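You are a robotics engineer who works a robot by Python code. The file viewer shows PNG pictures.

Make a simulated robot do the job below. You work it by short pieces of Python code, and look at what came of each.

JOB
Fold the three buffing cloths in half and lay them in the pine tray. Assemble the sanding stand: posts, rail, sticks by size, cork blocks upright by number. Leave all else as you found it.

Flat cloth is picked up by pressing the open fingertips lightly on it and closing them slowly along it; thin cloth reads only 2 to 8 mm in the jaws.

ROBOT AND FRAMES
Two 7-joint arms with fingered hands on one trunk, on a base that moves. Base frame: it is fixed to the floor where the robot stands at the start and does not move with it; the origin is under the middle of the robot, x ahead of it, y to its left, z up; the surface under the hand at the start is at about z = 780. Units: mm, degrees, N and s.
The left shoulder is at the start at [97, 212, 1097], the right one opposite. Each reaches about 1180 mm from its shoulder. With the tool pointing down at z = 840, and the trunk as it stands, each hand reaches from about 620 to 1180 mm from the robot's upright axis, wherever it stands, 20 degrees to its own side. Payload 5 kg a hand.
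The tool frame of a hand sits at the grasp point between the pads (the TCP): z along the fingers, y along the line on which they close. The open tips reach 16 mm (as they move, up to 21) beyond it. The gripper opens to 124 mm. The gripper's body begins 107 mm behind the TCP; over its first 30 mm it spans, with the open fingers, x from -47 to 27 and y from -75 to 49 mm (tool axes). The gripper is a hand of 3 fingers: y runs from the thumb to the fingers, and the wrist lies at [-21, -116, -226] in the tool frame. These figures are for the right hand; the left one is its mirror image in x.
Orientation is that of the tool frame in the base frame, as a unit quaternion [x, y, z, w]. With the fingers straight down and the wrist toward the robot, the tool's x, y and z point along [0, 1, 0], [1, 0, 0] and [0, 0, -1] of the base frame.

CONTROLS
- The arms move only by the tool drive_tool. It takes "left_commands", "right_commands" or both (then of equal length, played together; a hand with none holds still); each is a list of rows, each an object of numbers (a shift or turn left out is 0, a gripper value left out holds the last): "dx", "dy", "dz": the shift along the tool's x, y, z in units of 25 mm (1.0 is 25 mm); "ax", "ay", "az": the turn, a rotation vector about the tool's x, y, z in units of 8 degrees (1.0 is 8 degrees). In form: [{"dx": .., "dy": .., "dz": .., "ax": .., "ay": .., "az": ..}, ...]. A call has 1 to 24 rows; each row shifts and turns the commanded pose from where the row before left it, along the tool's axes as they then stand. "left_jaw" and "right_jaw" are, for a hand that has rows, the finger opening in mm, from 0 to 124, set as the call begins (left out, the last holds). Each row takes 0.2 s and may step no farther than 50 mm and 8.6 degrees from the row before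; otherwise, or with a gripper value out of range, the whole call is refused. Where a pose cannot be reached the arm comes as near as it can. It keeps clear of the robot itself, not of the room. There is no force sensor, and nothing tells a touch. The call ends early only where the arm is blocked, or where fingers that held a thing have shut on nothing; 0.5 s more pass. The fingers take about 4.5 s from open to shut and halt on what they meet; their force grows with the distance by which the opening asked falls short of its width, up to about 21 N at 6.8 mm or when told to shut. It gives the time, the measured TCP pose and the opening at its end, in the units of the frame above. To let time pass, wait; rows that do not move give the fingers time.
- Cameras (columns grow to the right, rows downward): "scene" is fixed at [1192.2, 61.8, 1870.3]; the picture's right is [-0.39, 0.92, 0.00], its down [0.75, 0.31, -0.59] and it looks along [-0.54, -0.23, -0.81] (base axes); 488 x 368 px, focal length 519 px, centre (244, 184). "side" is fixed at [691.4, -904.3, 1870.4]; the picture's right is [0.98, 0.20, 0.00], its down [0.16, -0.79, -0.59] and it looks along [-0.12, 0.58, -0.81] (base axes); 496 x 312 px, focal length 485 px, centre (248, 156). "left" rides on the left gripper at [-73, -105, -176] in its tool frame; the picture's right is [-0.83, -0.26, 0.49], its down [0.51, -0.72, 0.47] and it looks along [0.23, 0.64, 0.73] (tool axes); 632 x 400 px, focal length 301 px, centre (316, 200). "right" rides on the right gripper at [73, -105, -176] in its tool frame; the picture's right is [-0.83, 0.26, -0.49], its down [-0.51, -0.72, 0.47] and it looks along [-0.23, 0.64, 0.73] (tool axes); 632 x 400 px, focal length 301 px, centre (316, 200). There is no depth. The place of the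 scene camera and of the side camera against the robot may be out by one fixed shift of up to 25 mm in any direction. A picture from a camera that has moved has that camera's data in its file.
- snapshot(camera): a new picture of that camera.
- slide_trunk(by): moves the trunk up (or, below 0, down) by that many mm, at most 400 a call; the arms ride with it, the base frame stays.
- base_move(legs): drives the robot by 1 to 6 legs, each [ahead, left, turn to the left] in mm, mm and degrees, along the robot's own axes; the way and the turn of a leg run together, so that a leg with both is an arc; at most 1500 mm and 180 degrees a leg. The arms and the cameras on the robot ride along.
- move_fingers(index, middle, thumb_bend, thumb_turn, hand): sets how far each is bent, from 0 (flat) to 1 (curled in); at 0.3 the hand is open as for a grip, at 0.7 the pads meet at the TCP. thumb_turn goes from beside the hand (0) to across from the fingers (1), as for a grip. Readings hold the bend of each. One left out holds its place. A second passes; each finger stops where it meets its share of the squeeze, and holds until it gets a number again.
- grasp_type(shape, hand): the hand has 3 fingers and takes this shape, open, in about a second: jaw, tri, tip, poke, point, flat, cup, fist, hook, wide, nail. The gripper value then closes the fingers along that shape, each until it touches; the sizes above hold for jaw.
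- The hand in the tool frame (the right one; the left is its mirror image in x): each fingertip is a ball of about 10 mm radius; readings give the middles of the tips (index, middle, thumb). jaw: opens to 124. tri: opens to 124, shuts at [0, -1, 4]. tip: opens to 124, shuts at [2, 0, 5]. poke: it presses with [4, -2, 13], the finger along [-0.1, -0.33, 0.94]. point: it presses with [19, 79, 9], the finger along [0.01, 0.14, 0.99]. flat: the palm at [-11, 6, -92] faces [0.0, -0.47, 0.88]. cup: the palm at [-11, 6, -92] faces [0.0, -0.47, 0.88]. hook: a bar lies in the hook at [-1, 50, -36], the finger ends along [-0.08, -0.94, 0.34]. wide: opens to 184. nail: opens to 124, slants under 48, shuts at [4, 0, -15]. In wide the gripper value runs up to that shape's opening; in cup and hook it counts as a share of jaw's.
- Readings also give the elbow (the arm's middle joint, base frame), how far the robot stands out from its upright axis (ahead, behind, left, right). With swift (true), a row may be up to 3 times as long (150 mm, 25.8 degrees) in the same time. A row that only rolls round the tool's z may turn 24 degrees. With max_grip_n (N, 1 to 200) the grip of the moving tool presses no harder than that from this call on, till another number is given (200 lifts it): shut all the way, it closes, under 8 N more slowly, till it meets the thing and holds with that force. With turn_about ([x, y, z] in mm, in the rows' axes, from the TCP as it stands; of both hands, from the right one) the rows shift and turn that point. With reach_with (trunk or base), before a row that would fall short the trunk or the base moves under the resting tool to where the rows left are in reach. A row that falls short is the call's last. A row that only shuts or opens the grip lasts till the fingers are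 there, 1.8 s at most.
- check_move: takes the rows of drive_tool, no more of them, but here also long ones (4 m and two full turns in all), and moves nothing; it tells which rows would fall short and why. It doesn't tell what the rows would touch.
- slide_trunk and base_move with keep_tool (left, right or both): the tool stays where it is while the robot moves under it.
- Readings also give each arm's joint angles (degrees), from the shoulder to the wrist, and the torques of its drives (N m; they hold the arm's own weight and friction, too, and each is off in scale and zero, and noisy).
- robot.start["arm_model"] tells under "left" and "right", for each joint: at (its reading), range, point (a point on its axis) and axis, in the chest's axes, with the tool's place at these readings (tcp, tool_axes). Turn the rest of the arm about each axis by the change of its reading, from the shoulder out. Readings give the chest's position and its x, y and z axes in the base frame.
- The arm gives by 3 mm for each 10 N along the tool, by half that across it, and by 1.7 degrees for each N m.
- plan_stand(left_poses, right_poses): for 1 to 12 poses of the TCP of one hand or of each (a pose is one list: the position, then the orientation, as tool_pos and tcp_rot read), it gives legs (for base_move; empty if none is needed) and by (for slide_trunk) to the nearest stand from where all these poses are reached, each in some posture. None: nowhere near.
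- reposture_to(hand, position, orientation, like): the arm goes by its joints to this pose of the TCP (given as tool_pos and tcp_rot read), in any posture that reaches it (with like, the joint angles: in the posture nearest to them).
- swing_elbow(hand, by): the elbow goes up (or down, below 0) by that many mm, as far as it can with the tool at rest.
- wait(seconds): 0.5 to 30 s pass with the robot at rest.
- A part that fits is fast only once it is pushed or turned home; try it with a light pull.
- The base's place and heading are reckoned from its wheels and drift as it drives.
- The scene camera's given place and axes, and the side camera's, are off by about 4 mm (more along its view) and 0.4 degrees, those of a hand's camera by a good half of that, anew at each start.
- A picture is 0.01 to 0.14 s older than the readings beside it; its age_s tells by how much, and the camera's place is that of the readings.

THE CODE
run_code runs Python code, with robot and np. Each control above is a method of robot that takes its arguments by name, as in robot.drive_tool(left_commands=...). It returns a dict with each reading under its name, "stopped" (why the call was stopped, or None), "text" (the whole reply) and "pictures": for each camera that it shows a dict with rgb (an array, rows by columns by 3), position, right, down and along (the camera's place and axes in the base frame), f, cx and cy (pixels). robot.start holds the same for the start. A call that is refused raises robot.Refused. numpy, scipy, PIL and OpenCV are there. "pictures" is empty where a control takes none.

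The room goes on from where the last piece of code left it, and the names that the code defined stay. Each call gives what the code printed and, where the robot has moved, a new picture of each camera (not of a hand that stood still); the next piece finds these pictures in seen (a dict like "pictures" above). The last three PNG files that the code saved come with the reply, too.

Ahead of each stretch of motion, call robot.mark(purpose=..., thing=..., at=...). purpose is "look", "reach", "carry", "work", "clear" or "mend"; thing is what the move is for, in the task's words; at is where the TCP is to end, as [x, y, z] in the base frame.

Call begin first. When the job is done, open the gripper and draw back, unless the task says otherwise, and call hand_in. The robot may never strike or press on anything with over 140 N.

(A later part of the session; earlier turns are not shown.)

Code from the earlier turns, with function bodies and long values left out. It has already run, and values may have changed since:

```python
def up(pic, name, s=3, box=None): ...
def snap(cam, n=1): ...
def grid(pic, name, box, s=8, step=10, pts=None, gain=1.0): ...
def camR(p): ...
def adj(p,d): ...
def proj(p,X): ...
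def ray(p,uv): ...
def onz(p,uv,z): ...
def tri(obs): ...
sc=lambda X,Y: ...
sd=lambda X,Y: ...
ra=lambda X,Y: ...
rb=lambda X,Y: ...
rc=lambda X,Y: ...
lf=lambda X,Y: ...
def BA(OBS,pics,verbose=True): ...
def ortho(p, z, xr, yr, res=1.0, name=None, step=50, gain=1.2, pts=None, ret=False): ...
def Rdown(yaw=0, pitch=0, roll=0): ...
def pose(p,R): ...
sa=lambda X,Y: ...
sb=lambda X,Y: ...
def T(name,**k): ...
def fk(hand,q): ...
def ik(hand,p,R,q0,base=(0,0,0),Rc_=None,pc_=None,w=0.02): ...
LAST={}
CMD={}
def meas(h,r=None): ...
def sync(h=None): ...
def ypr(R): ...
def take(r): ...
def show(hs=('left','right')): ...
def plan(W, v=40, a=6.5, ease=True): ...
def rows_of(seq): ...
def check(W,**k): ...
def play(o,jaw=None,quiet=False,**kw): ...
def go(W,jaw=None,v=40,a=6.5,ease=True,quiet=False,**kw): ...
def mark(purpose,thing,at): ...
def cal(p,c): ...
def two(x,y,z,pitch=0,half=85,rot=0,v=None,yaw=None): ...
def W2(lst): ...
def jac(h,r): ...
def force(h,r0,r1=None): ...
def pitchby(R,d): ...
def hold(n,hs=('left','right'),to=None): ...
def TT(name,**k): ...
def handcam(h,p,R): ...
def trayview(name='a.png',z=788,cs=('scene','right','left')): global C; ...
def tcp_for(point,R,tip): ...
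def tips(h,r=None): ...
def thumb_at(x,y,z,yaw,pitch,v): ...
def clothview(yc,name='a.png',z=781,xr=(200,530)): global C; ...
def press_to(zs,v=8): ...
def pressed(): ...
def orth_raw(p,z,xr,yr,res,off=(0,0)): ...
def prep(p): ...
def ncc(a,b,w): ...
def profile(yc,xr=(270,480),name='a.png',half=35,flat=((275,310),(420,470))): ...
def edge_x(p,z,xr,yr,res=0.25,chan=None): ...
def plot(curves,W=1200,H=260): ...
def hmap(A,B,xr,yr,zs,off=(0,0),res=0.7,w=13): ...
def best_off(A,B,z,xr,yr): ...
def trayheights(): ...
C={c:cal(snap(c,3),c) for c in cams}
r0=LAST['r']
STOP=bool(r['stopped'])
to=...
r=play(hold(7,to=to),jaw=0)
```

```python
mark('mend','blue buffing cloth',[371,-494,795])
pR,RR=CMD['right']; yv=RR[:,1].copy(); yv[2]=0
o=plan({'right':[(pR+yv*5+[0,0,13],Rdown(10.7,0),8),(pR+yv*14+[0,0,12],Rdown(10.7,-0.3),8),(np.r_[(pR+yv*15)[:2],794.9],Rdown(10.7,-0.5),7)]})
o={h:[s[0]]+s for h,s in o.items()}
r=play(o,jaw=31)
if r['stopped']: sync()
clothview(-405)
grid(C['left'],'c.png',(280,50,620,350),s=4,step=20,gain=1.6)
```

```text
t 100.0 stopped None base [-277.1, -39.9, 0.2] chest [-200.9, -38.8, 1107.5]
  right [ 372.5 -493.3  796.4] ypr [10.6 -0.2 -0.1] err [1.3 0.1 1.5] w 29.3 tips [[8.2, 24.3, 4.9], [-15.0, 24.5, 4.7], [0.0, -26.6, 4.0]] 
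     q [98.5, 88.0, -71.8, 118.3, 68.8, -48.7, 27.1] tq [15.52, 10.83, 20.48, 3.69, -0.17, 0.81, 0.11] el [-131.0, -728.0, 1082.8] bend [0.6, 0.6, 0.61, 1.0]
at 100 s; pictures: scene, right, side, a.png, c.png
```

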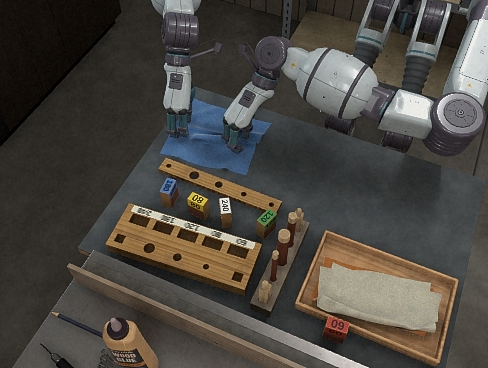

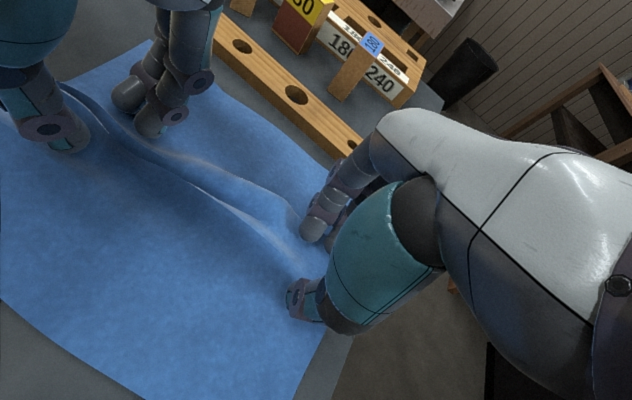

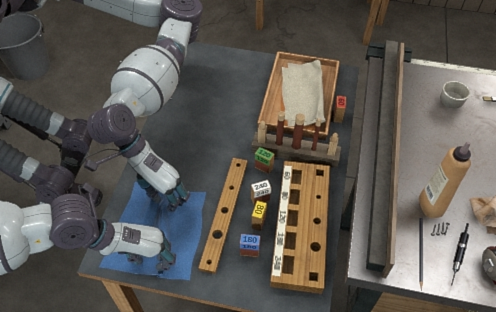

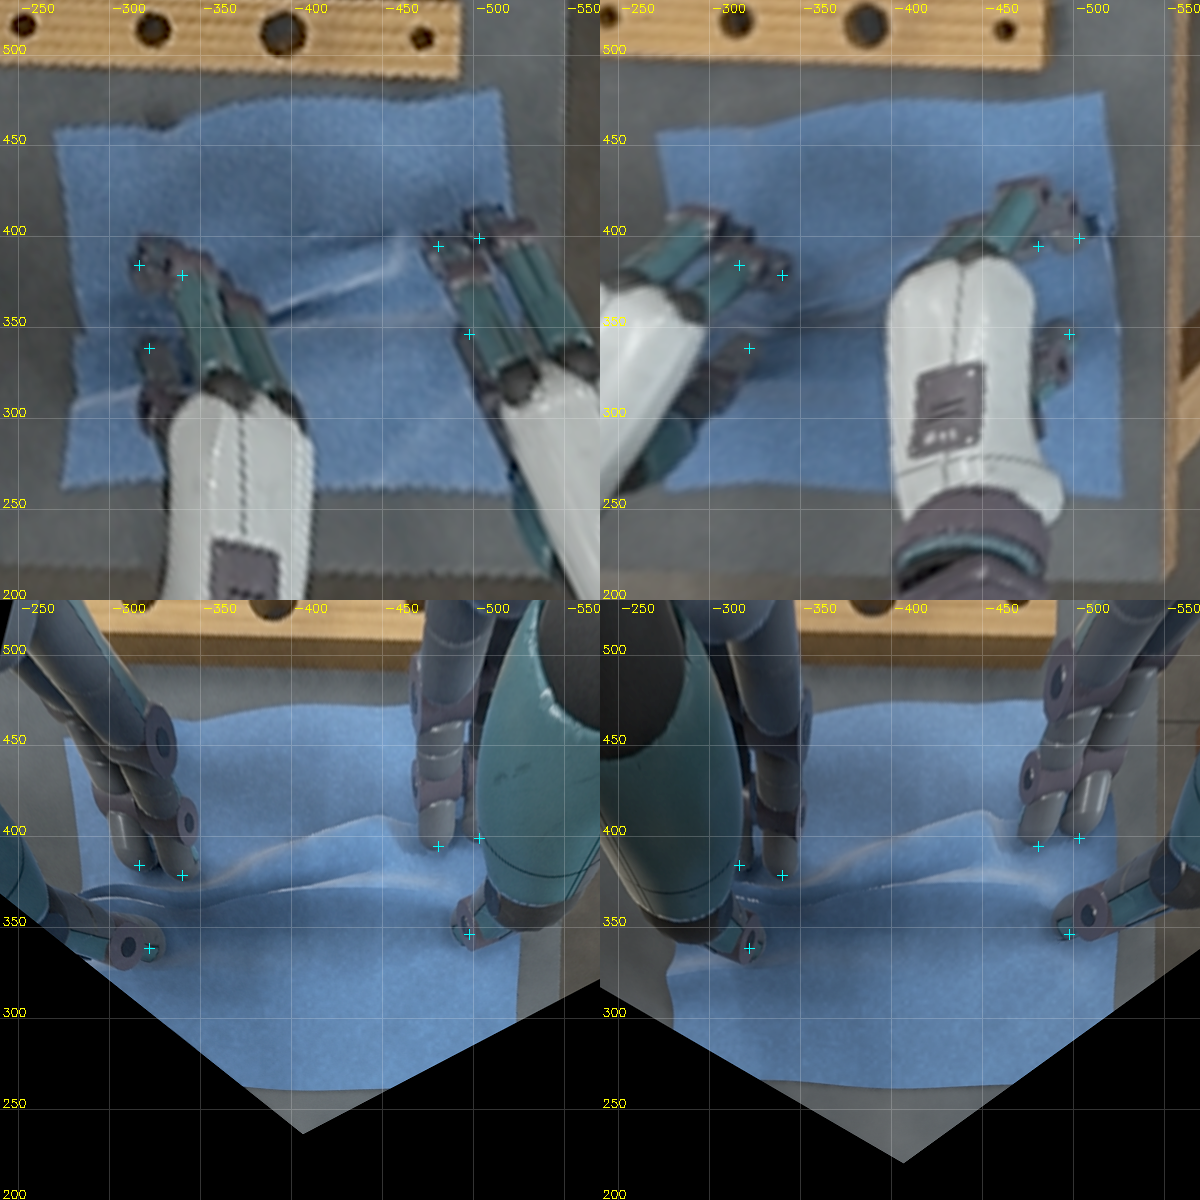

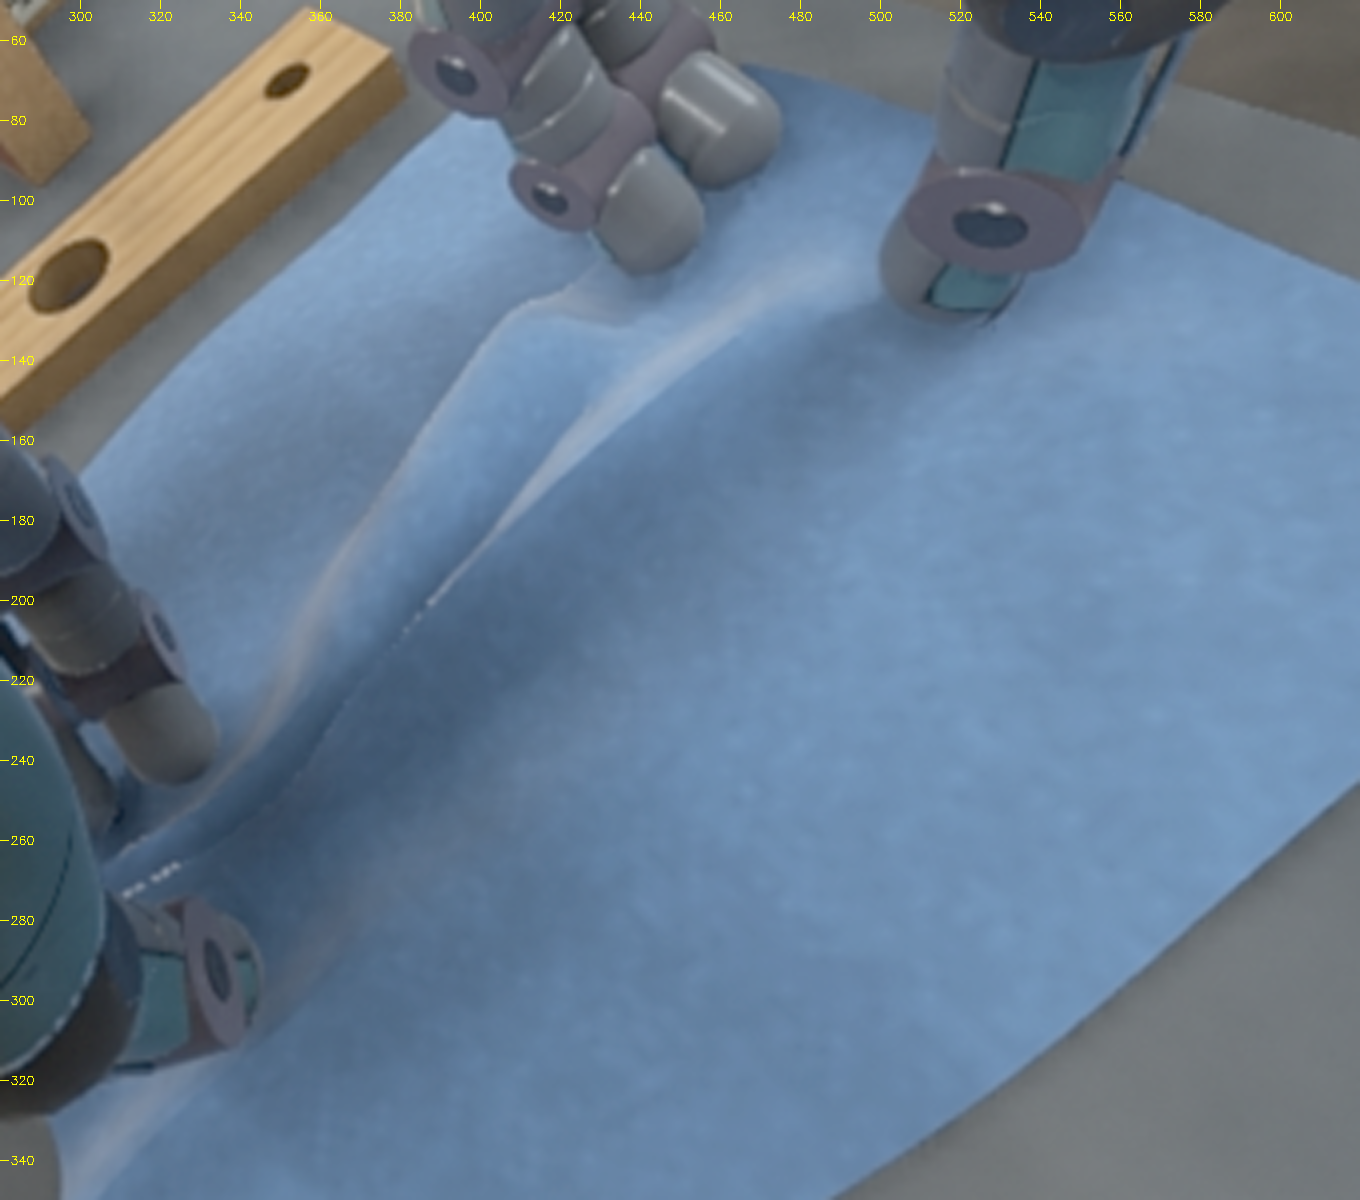

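```python
pR,RR=CMD['right']
r=go({'right':[(pR+[-25,-2,0.3],Rdown(10.7,0.2),6)]})
if r['stopped']: sync()
clothview(-405)
grid(C['left'],'c.png',(280,50,620,350),s=4,step=20,gain=1.6)
print(tips('right'))
```

```text
t 101.9 stopped None base [-277.1, -39.9, 0.2] chest [-200.5, -39.1, 1107.5]
  right [ 347.2 -495.1  795.9] ypr [10.6  0.1 -0.2] err [1.  0.3 0.7] w 30.2 tips [[8.8, 22.4, 4.8], [-15.0, 24.5, 4.7], [0.2, -25.2, 2.9]] 
     q [97.3, 91.3, -72.0, 121.4, 68.2, -46.8, 28.1] tq [14.66, 11.7, 20.74, 2.94, -0.16, 0.56, 0.11] el [-155.0, -730.1, 1094.1] bend [0.61, 0.6, 0.6, 1.0]
[[ 367.6 -482.4  791.1]
 [ 374.  -505.4  791.3]
 [ 322.4 -499.5  792.9]]
at 102 s; pictures: scene, right, left, side, a.png, c.png
```

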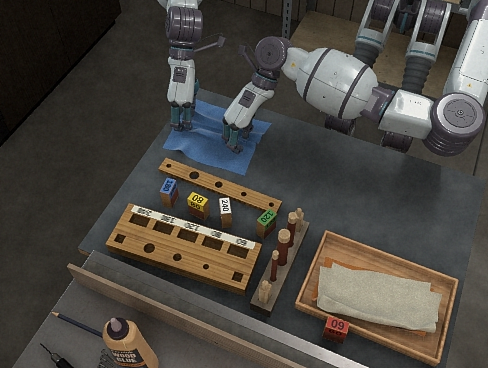

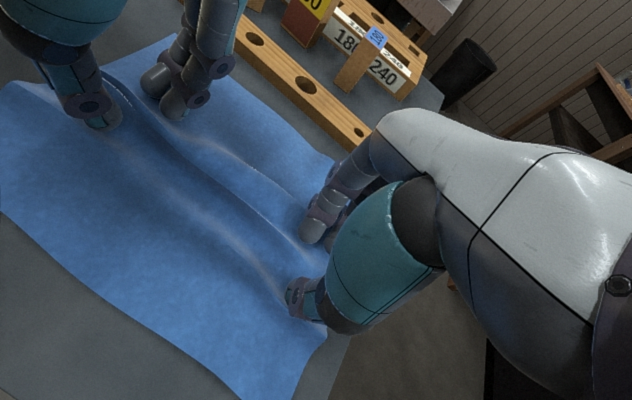

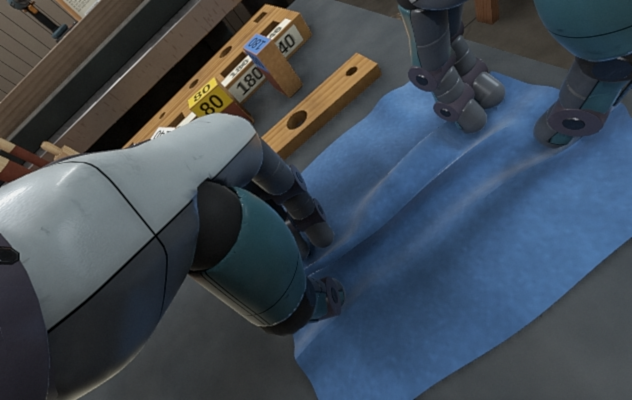

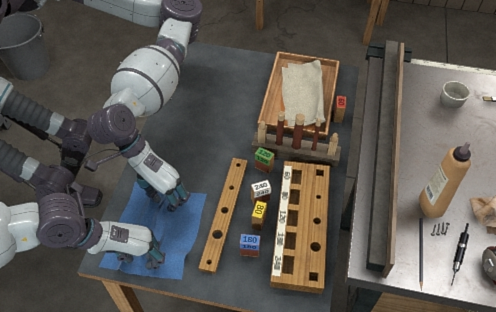

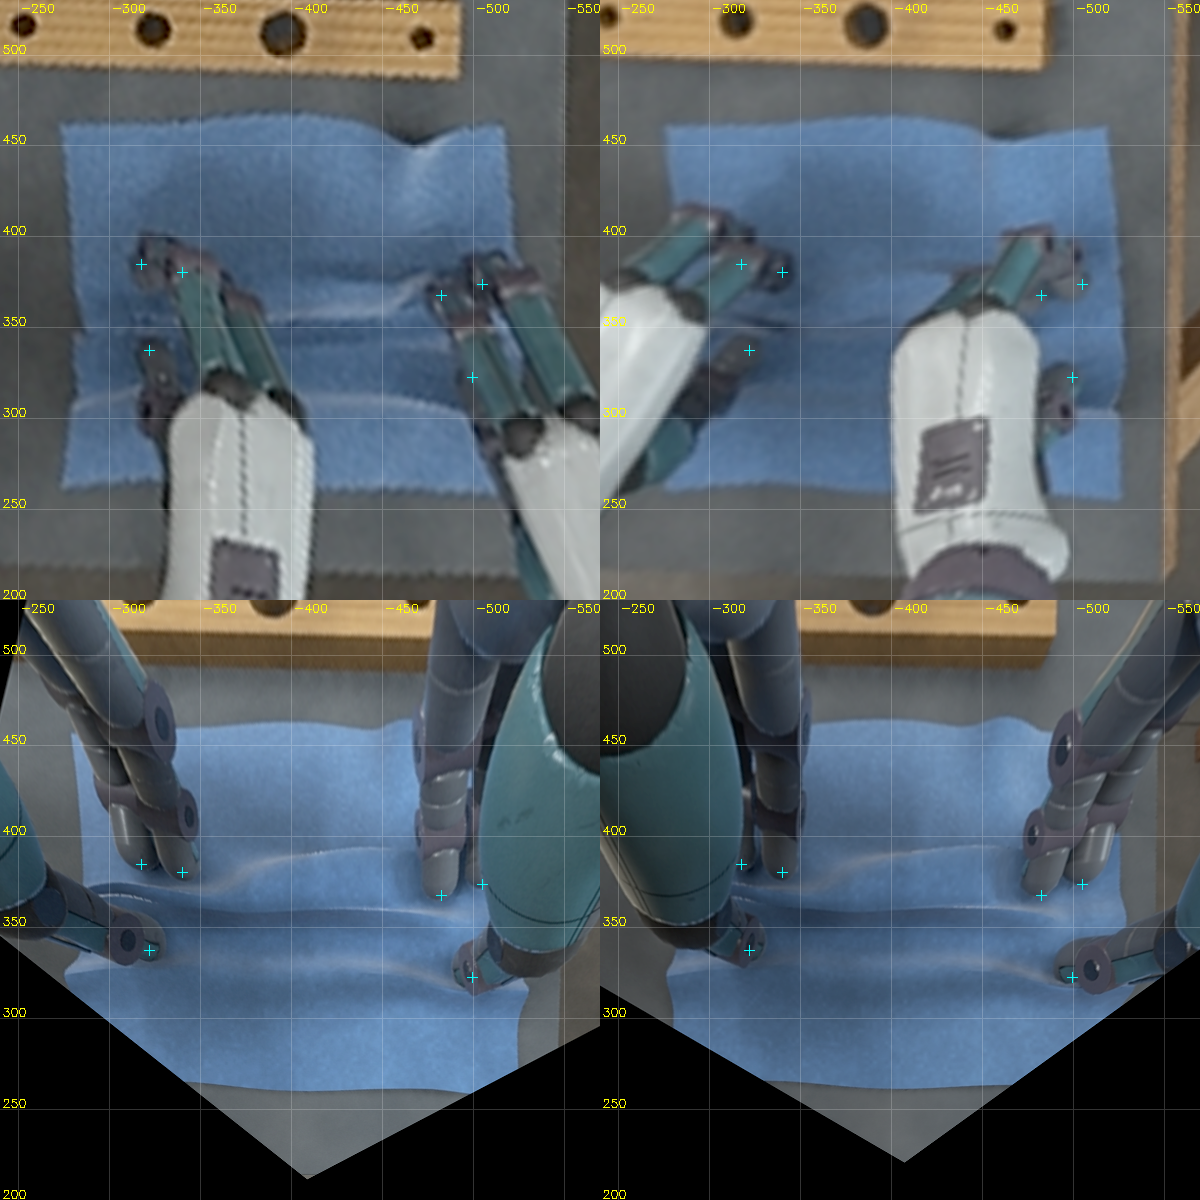

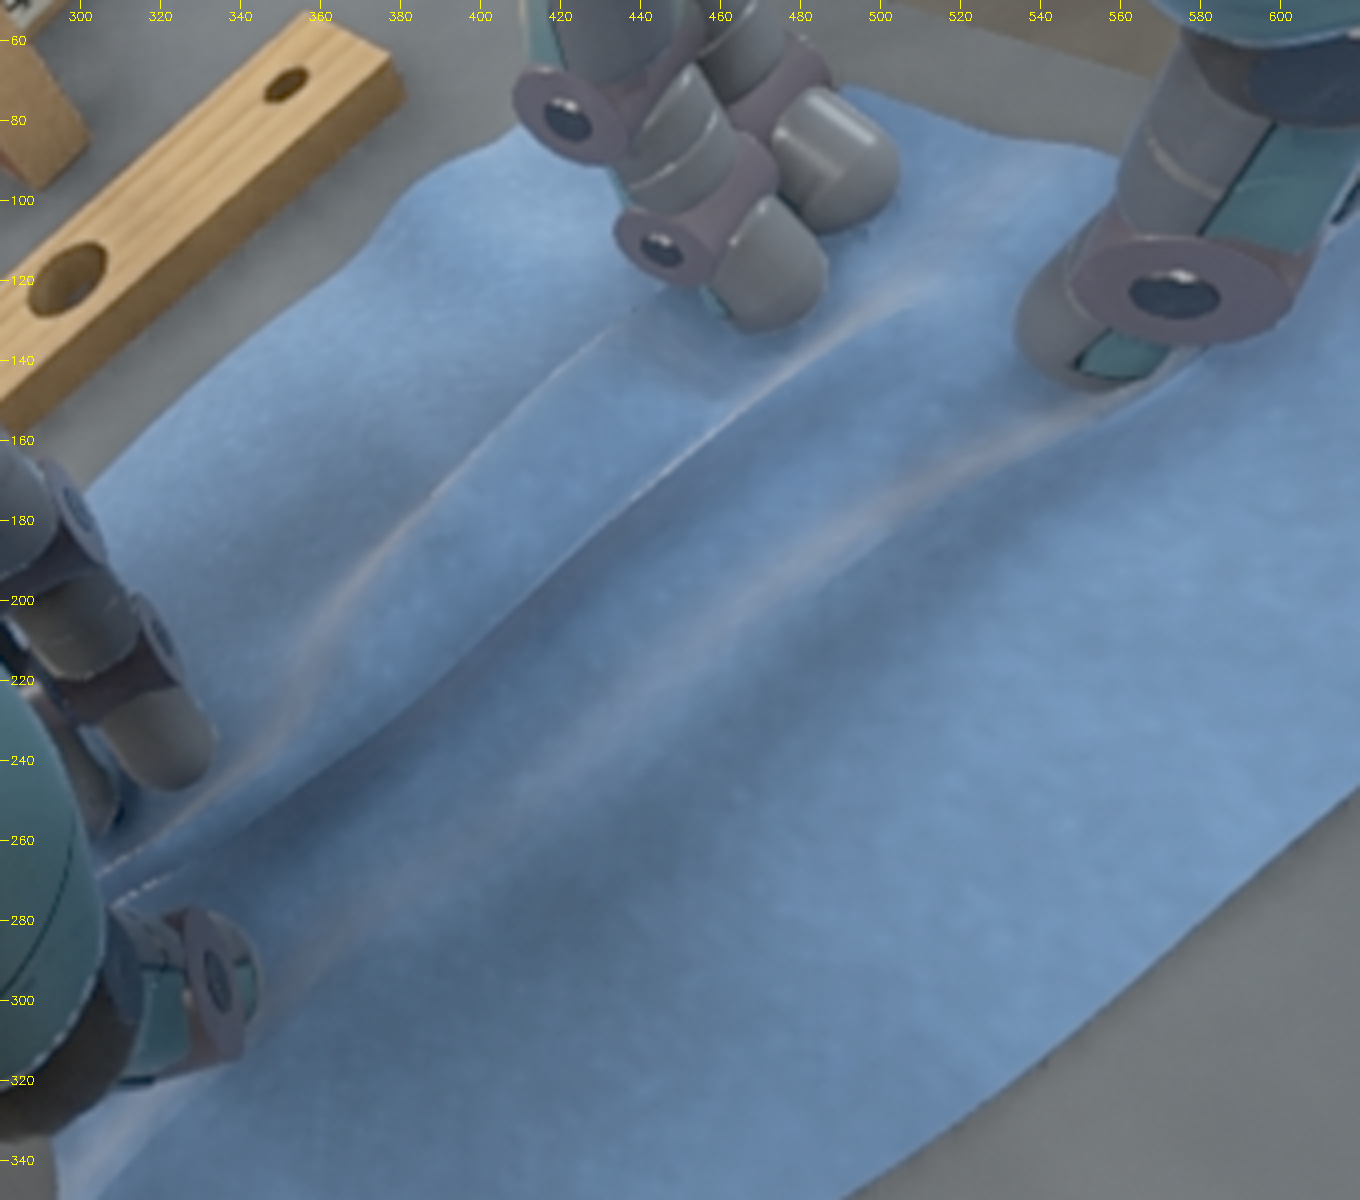

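```python
mark('work','blue buffing cloth',[353,-411,797])
to={'left':(CMD['left'][0]+[0,0,0.6],pitchby(CMD['left'][1],-0.1)),'right':(CMD['right'][0]+[0,0,-0.5],pitchby(CMD['right'][1],-0.2))}
r=play(hold(8,to=to),jaw=0)
if r['stopped']: sync()
clothview(-405)
grid(C['right'],'b.png',(0,30,340,330),s=4,step=20,gain=1.3)
grid(C['left'],'c.png',(280,50,620,350),s=4,step=20,gain=1.6)
```

```text
t 104.0 stopped None base [-277.1, -39.9, 0.2] chest [-200.9, -38.9, 1107.5]
  left [ 359.9 -327.3  798. ] ypr [-13.1   0.4  -0. ] err [ 0.3 -0.7  0.3] w 25.8 tips [[-7.7, 22.6, 4.6], [15.6, 21.7, 4.8], [0.5, -23.4, 2.5]] 
     q [112.1, 2.6, -86.3, 102.5, 40.1, -91.9, 82.9] tq [36.57, -4.83, 16.72, 3.36, -1.25, -0.26, -0.27] el [282.0, 160.0, 985.0] bend [0.62, 0.62, 0.61, 1.0]
  right [ 346.4 -495.1  796.7] ypr [10.6 -0.  -0.2] err [0.2 0.3 2. ] w 0.0 tips [[8.7, 16.9, 4.7], [-15.9, 6.6, 4.5], [-0.5, -7.0, 4.0]] 
     q [97.3, 91.3, -71.9, 121.5, 68.3, -47.0, 28.0] tq [13.78, 11.02, 19.45, 2.74, -0.37, 0.64, 0.12] el [-155.0, -730.0, 1094.9] bend [0.66, 0.7, 0.7, 1.0]
at 105 s; pictures: scene, right, side, a.png, b.png, c.png
```

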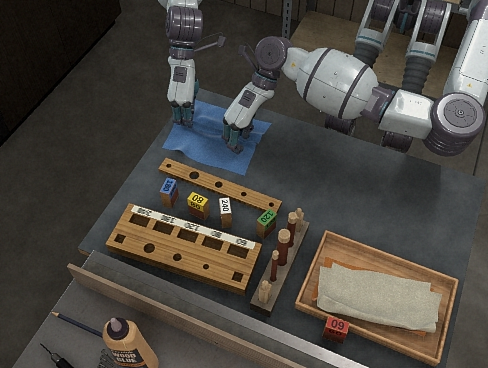

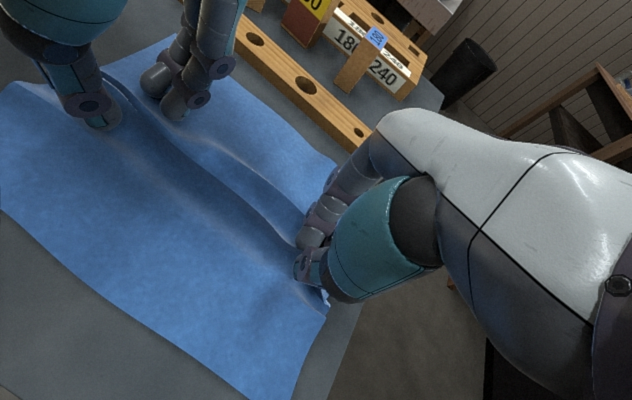

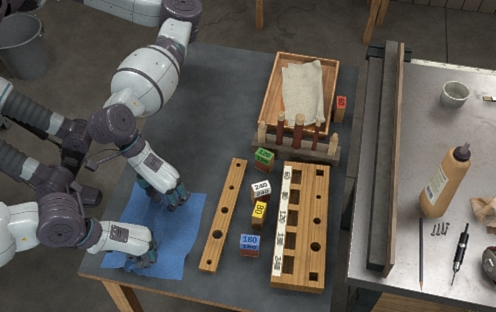

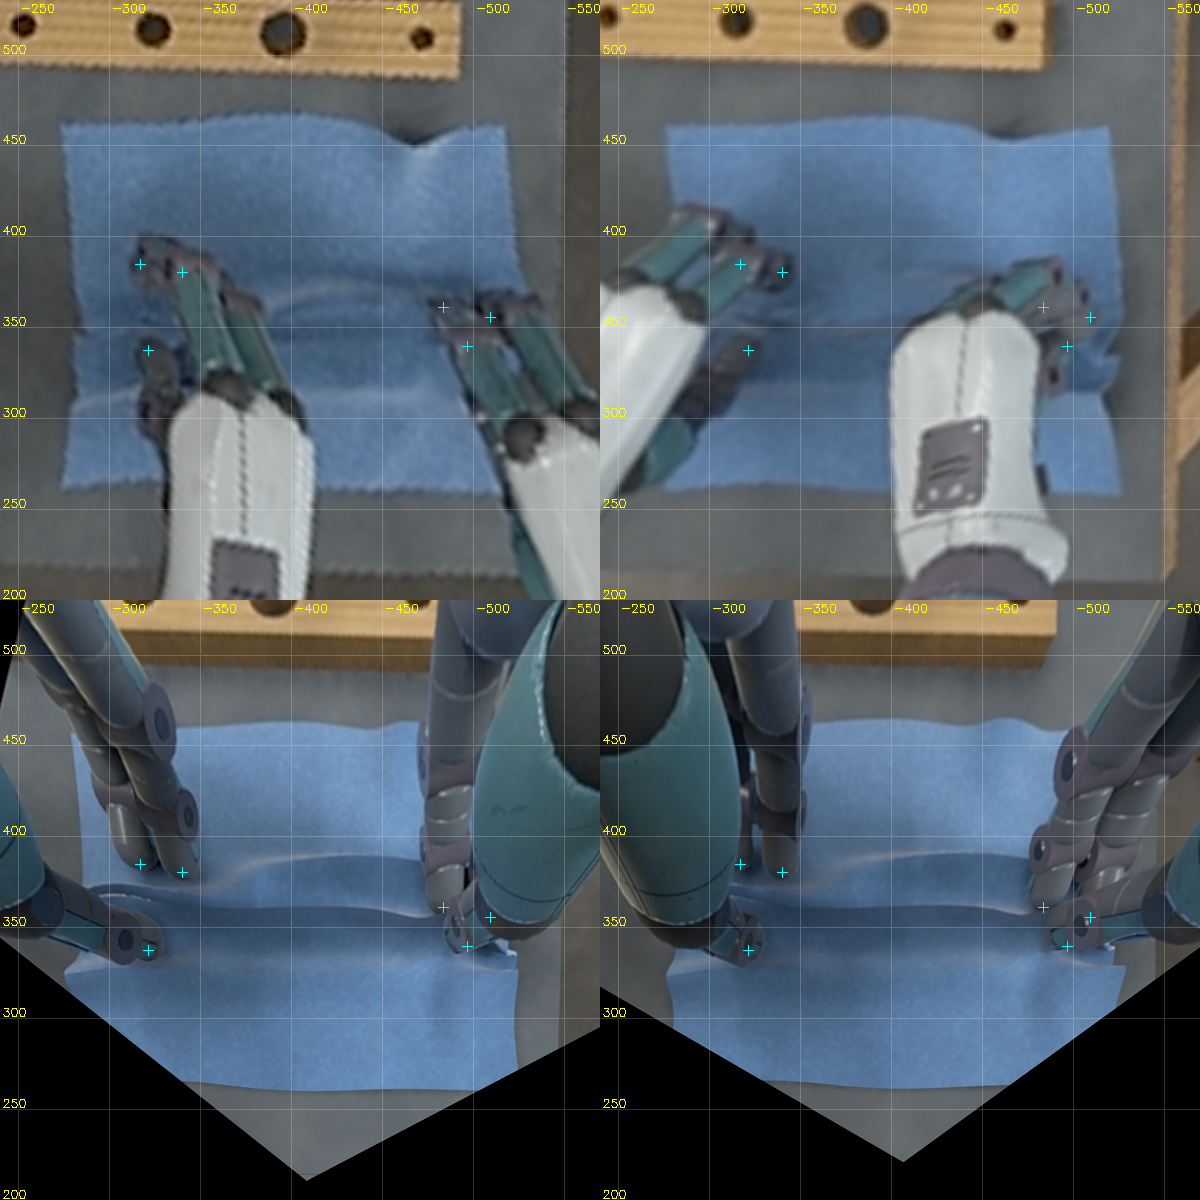

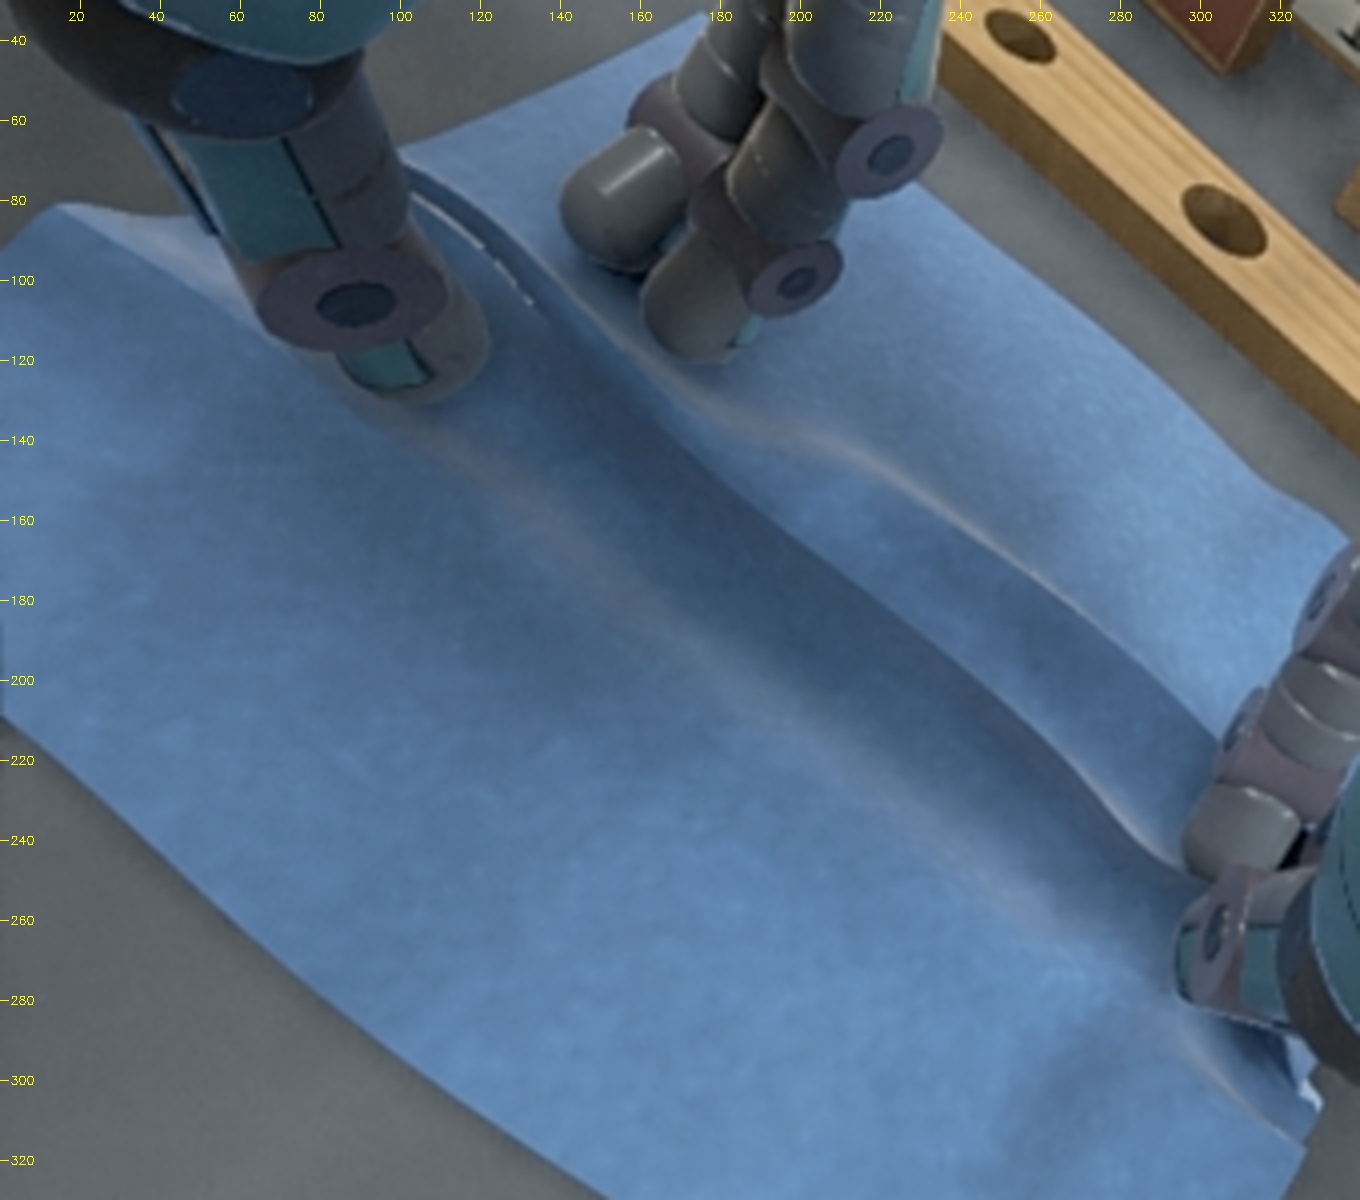

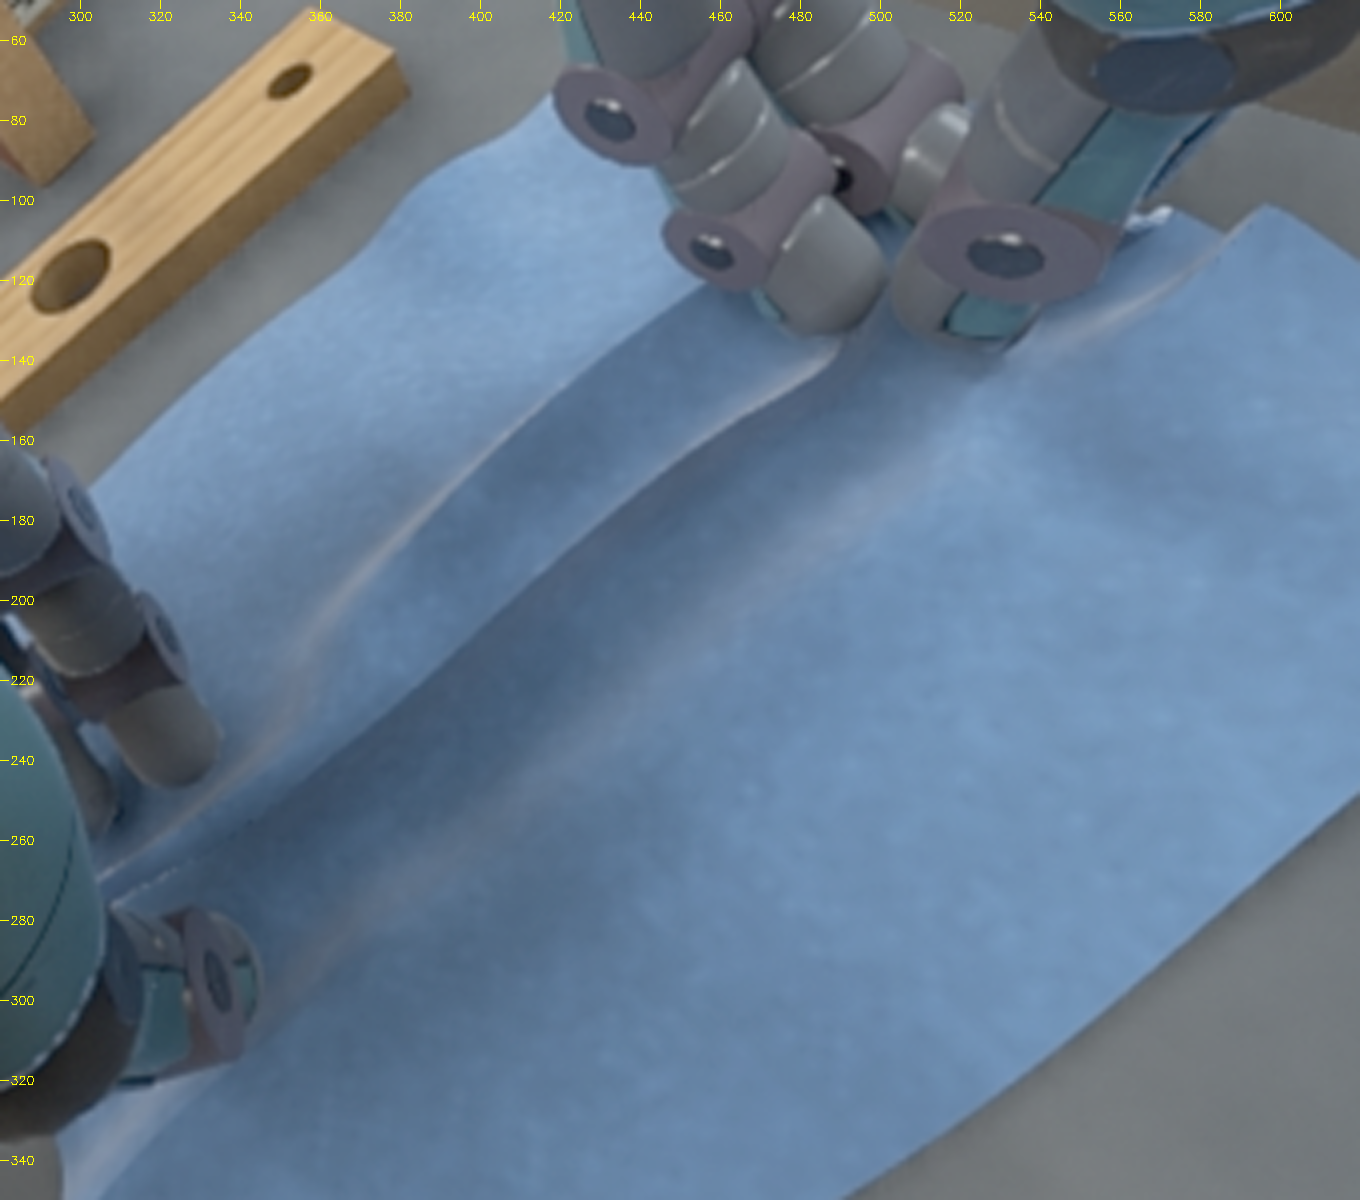

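```python
to={'left':(CMD['left'][0]+[0,0,2.0],CMD['left'][1])}
r=play(hold(6,hs=('left',),to=to),jaw=0)
if r['stopped']: sync()
print(r['text'])
grid(snap('right',3),'b.png',(0,30,340,330),s=4,step=20,gain=1.3)
```

```text
t 106.1 stopped None base [-277.1, -39.9, 0.2] chest [-200.6, -38.9, 1107.5]
  left [ 360.4 -326.4  799.6] ypr [-13.1   0.2   0. ] err [ 0.8  0.2 -0.1] w 25.5 tips [[-7.7, 22.6, 4.6], [15.6, 21.7, 4.8], [0.5, -23.4, 2.5]] 
     q [112.2, 2.6, -86.1, 102.5, 40.3, -92.1, 82.8] tq [38.24, -5.17, 17.79, 3.41, -1.62, 0.17, -0.28] el [282.1, 160.9, 985.9] bend [0.62, 0.62, 0.61, 1.0]
clock: 106.1
left_tool_pos: [360.4, -326.4, 799.6]
left_tcp_rot: [0.783, 0.622, 0.001, 0.001]
left_width: 25.5
left_shape: jaw
left_bend: [0.62, 0.62, 0.61, 1.0]
left_fingertips: [[-7.7, 22.6, 4.6], [15.6, 21.7, 4.8], [0.5, -23.4, 2.5]]
left_joint angles: [112.2, 2.6, -86.1, 102.5, 40.3, -92.1, 82.8]
left_joint torques: [38.24, -5.17, 17.79, 3.41, -1.62, 0.17, -0.28]
left_elbow: [282.1, 160.9, 985.9]
right_tool_pos: [346.7, -495.1, 796.5]
right_tcp_rot: [0.639, 0.769, -0.001, 0.001]
right_width: 0.0
right_shape: jaw
right_bend: [0.67, 0.71, 0.7, 1.0]
right_fingertips: [[8.1, 15.2, 4.3], [-14.9, 3.2, 4.8], [1.3, -4.6, 3.4]]
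right_joint angles: [97.4, 91.3, -71.9, 121.5, 68.3, -47.0, 28.0]
right_joint torques: [13.98, 11.0, 19.75, 2.72, -0.41, 0.81, 0.19]
right_elbow: [-155.0, -730.0, 1094.9]
left joints allow a turn about the tool's z of: [230.0, -100.0]
trunk travel left (down, up): [-285.0, 279.0]
robot x, y, heading: [-277.1, -39.9, 0.2]
stands out: [710.0, 300.0, 290.0, 770.0]
chest position: [-200.6, -38.9, 1107.5]
chest axes: [[0.8124, 0.0036, -0.583], [-0.0046, 1.0, -0.0003], [0.583, 0.0029, 0.8124]]
at 106 s; pictures: scene, side, b.png
```

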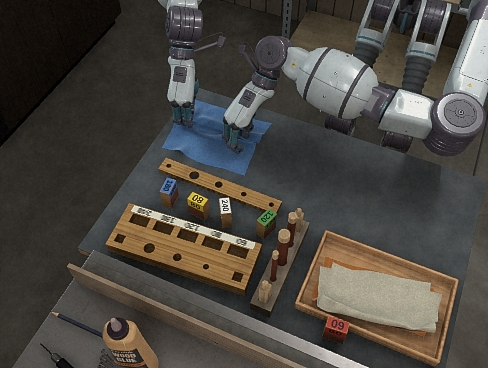

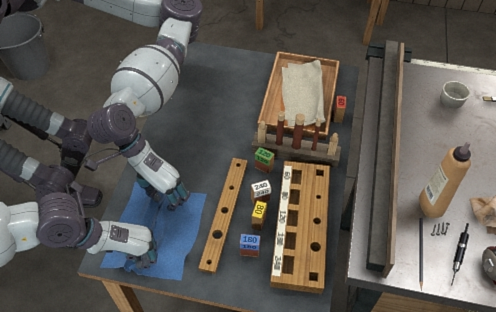

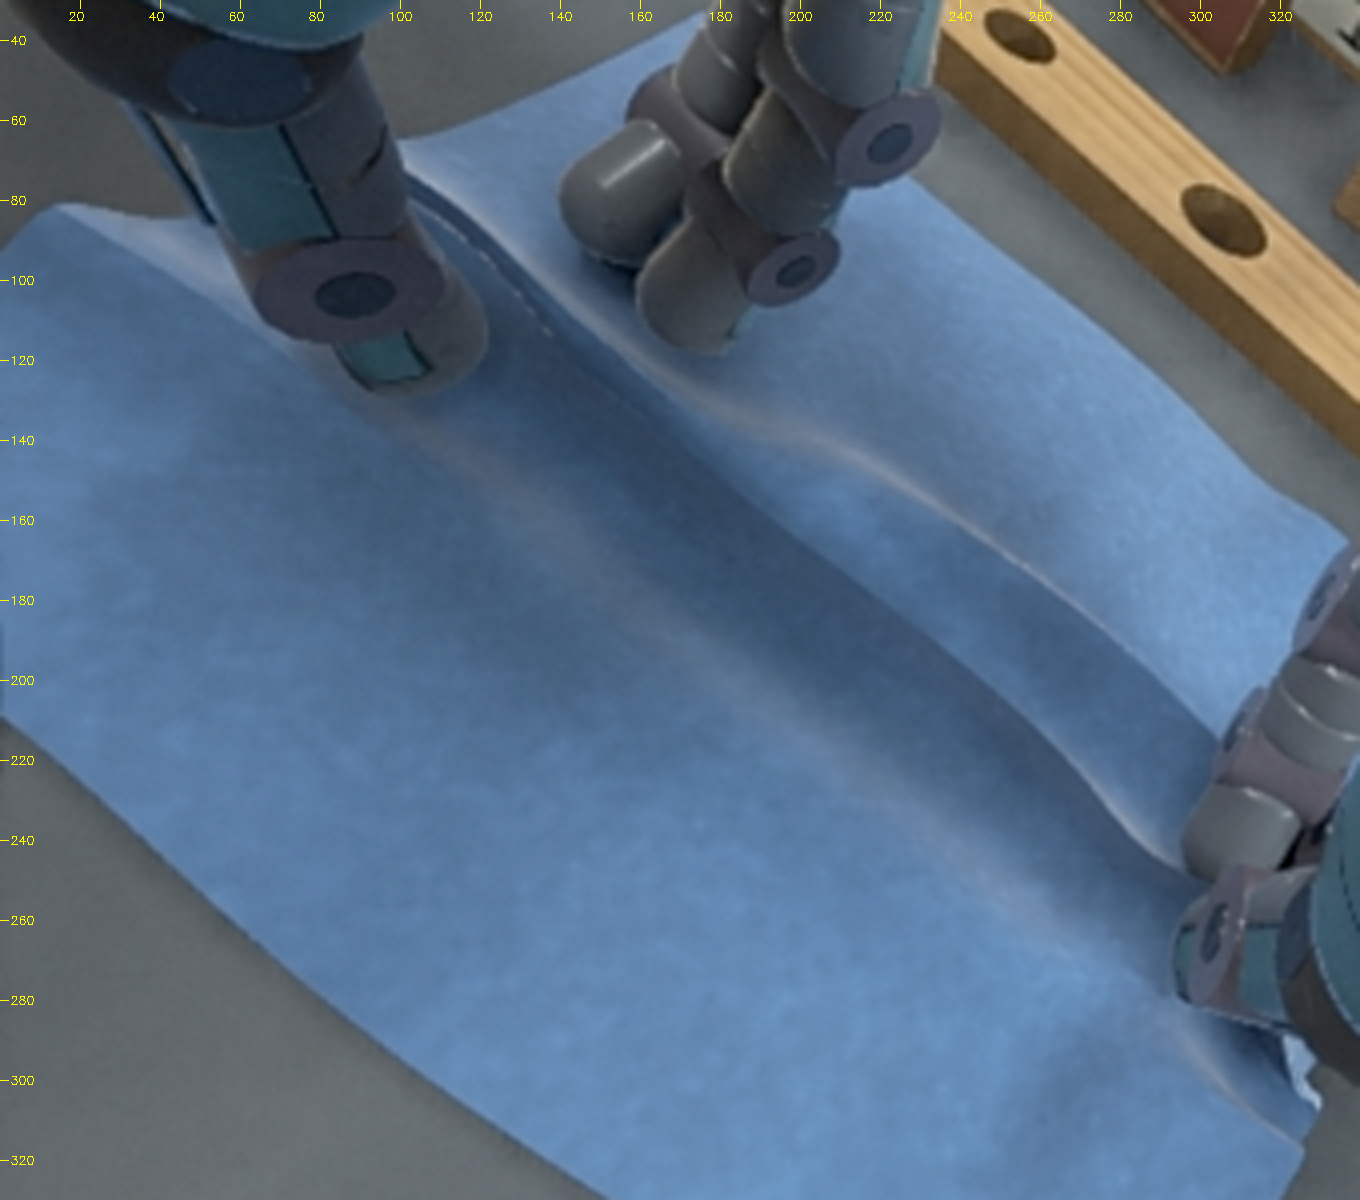

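```python
mark('mend','blue buffing cloth',[360,-327,797])
r=play(hold(2,hs=('left',)),jaw=33)
if r['stopped']: sync('left')
if LAST['r']['left_width']>28:
    p,R=CMD['left']
    seq=[CMD['left']]+[(np.r_[p[:2],z],R) for z in (797.3,797.0,796.8,796.8,796.6,796.4,796.4,796.4,796.4)]
    r=play({'left':seq},jaw=0)
    if r['stopped']: sync('left')
grid(snap('right',3),'b.png',(0,30,340,330),s=4,step=20,gain=1.3)
```

```text
t 107.1 stopped None base [-277.1, -39.9, 0.2] chest [-200.6, -38.9, 1107.5]
  left [ 360.4 -326.5  799.6] ypr [-13.1   0.2   0. ] err [ 0.8  0.1 -0.1] w 31.9 tips [[-8.3, 25.4, 4.8], [15.1, 25.5, 5.5], [-0.4, -26.8, 3.5]] 
     q [112.2, 2.6, -86.1, 102.5, 40.3, -92.1, 82.8] tq [37.39, -5.06, 17.41, 3.38, -1.59, 0.33, -0.22] el [282.1, 160.9, 985.9] bend [0.6, 0.6, 0.6, 1.0]
t 109.4 stopped None base [-277.1, -39.9, 0.2] chest [-201.4, -38.7, 1107.4]
  left [ 358.2 -326.9  798.9] ypr [-13.1  -0.    0. ] err [-1.4 -0.3  2.5] w 0.0 tips [[-7.8, 18.7, 4.3], [16.2, 2.6, 6.1], [0.4, -10.3, 4.8]] 
     q [112.0, 2.5, -86.1, 102.4, 40.4, -92.1, 82.7] tq [34.51, -2.77, 14.43, 1.37, -1.6, -0.01, -0.11] el [282.1, 159.7, 984.9] bend [0.64, 0.71, 0.7, 1.0]
at 110 s; pictures: scene, left, side, b.png
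```

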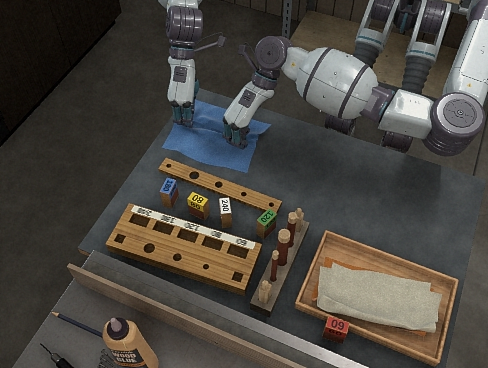

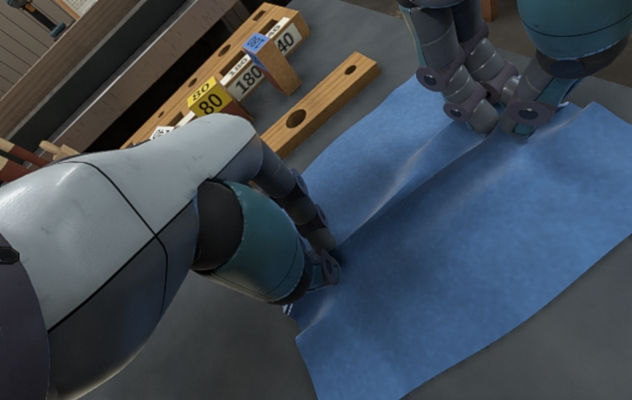

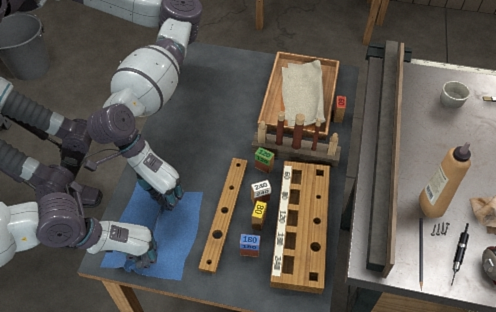

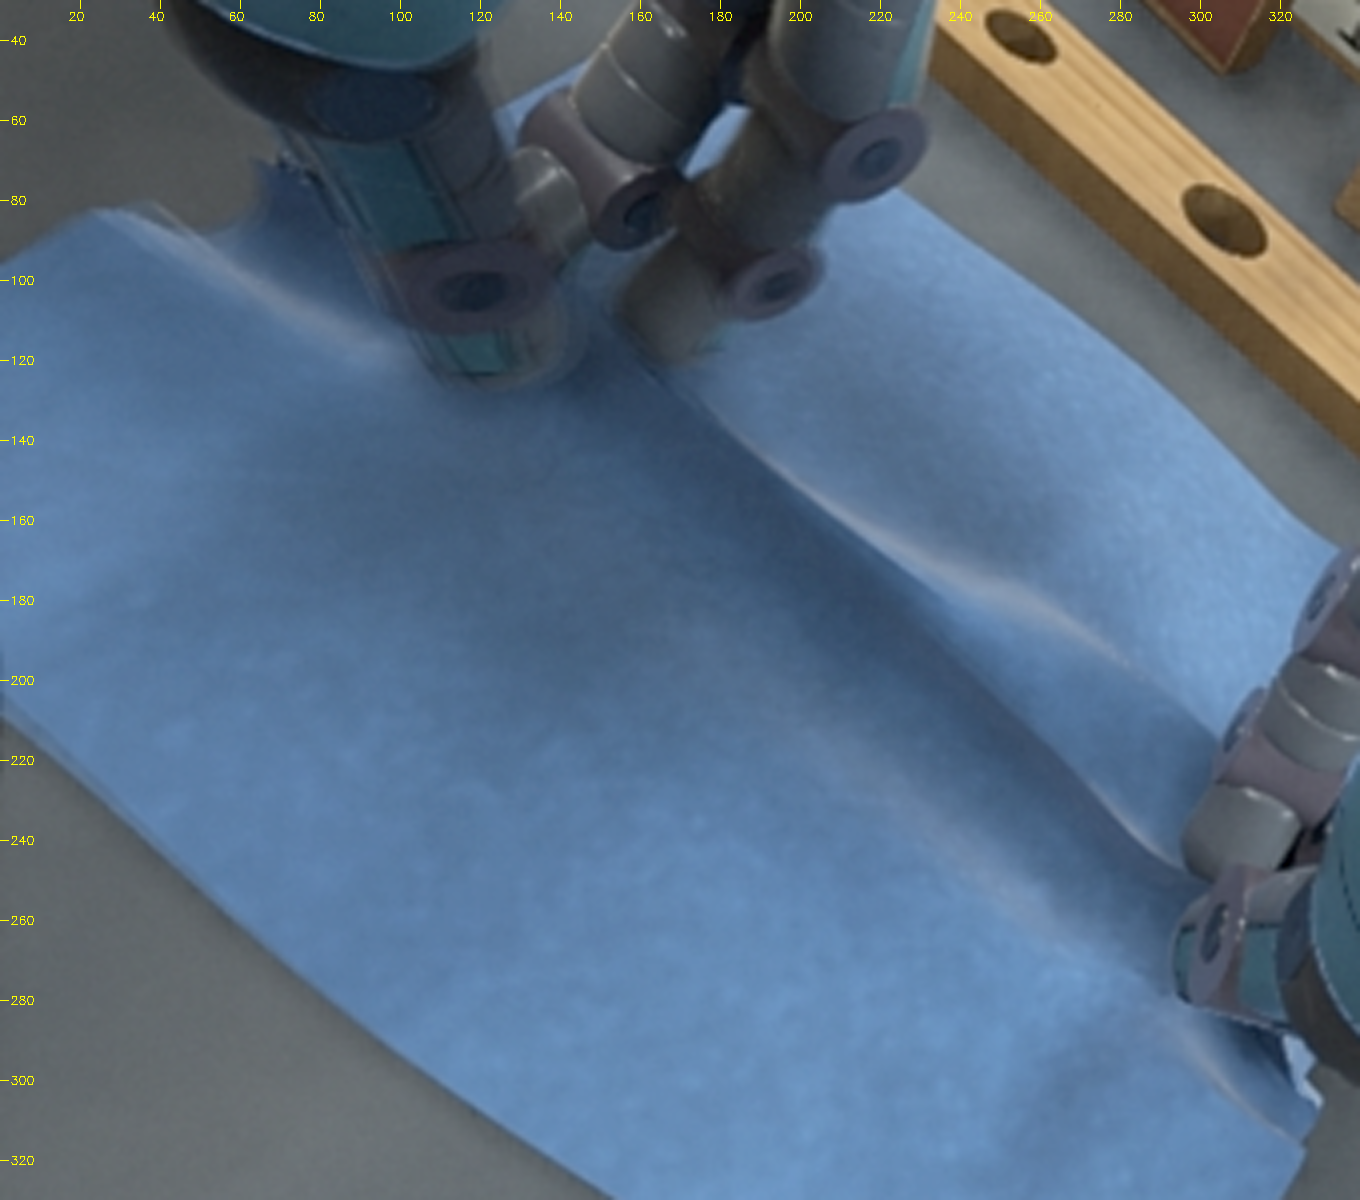

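```python
mark('work','blue buffing cloth',[353,-411,840])
o=plan(W2([two(353,-411,840,rot=-3,v=10)]))
o={h:[s[0]]*2+s for h,s in o.items()}
r=play(o)
if r['stopped']: sync()
```

```text
t 111.7 stopped None base [-277.0, -39.9, 0.2] chest [-200.0, -39.1, 1107.7]
  left [ 358.  -326.5  839.6] ypr [-14.9   0.1  -0.1] err [ 0.6 -0.4 -0.4] w 0.0 tips [[-9.0, 13.0, 4.1], [16.3, 2.2, 5.5], [-3.3, -6.3, 4.2]] 
     q [114.4, 2.8, -83.4, 103.6, 43.4, -93.2, 80.4] tq [37.06, -4.8, 17.97, 3.25, -1.44, 0.11, -0.19] el [286.1, 162.1, 1005.9] bend [0.69, 0.71, 0.7, 1.0]
  right [ 349.1 -495.7  839. ] ypr [ 9.3 -0.  -0.2] err [ 0.5  0.2 -1. ] w 0.0 tips [[9.4, 13.2, 4.2], [-14.9, 3.2, 4.8], [2.1, -4.8, 2.8]] 
     q [99.3, 91.8, -68.3, 122.2, 71.7, -51.8, 27.8] tq [16.13, 11.22, 22.88, 2.31, -0.49, 1.01, 0.09] el [-158.0, -730.0, 1100.0] bend [0.68, 0.71, 0.7, 1.0]
at 112 s; pictures: scene, right, left, side
```

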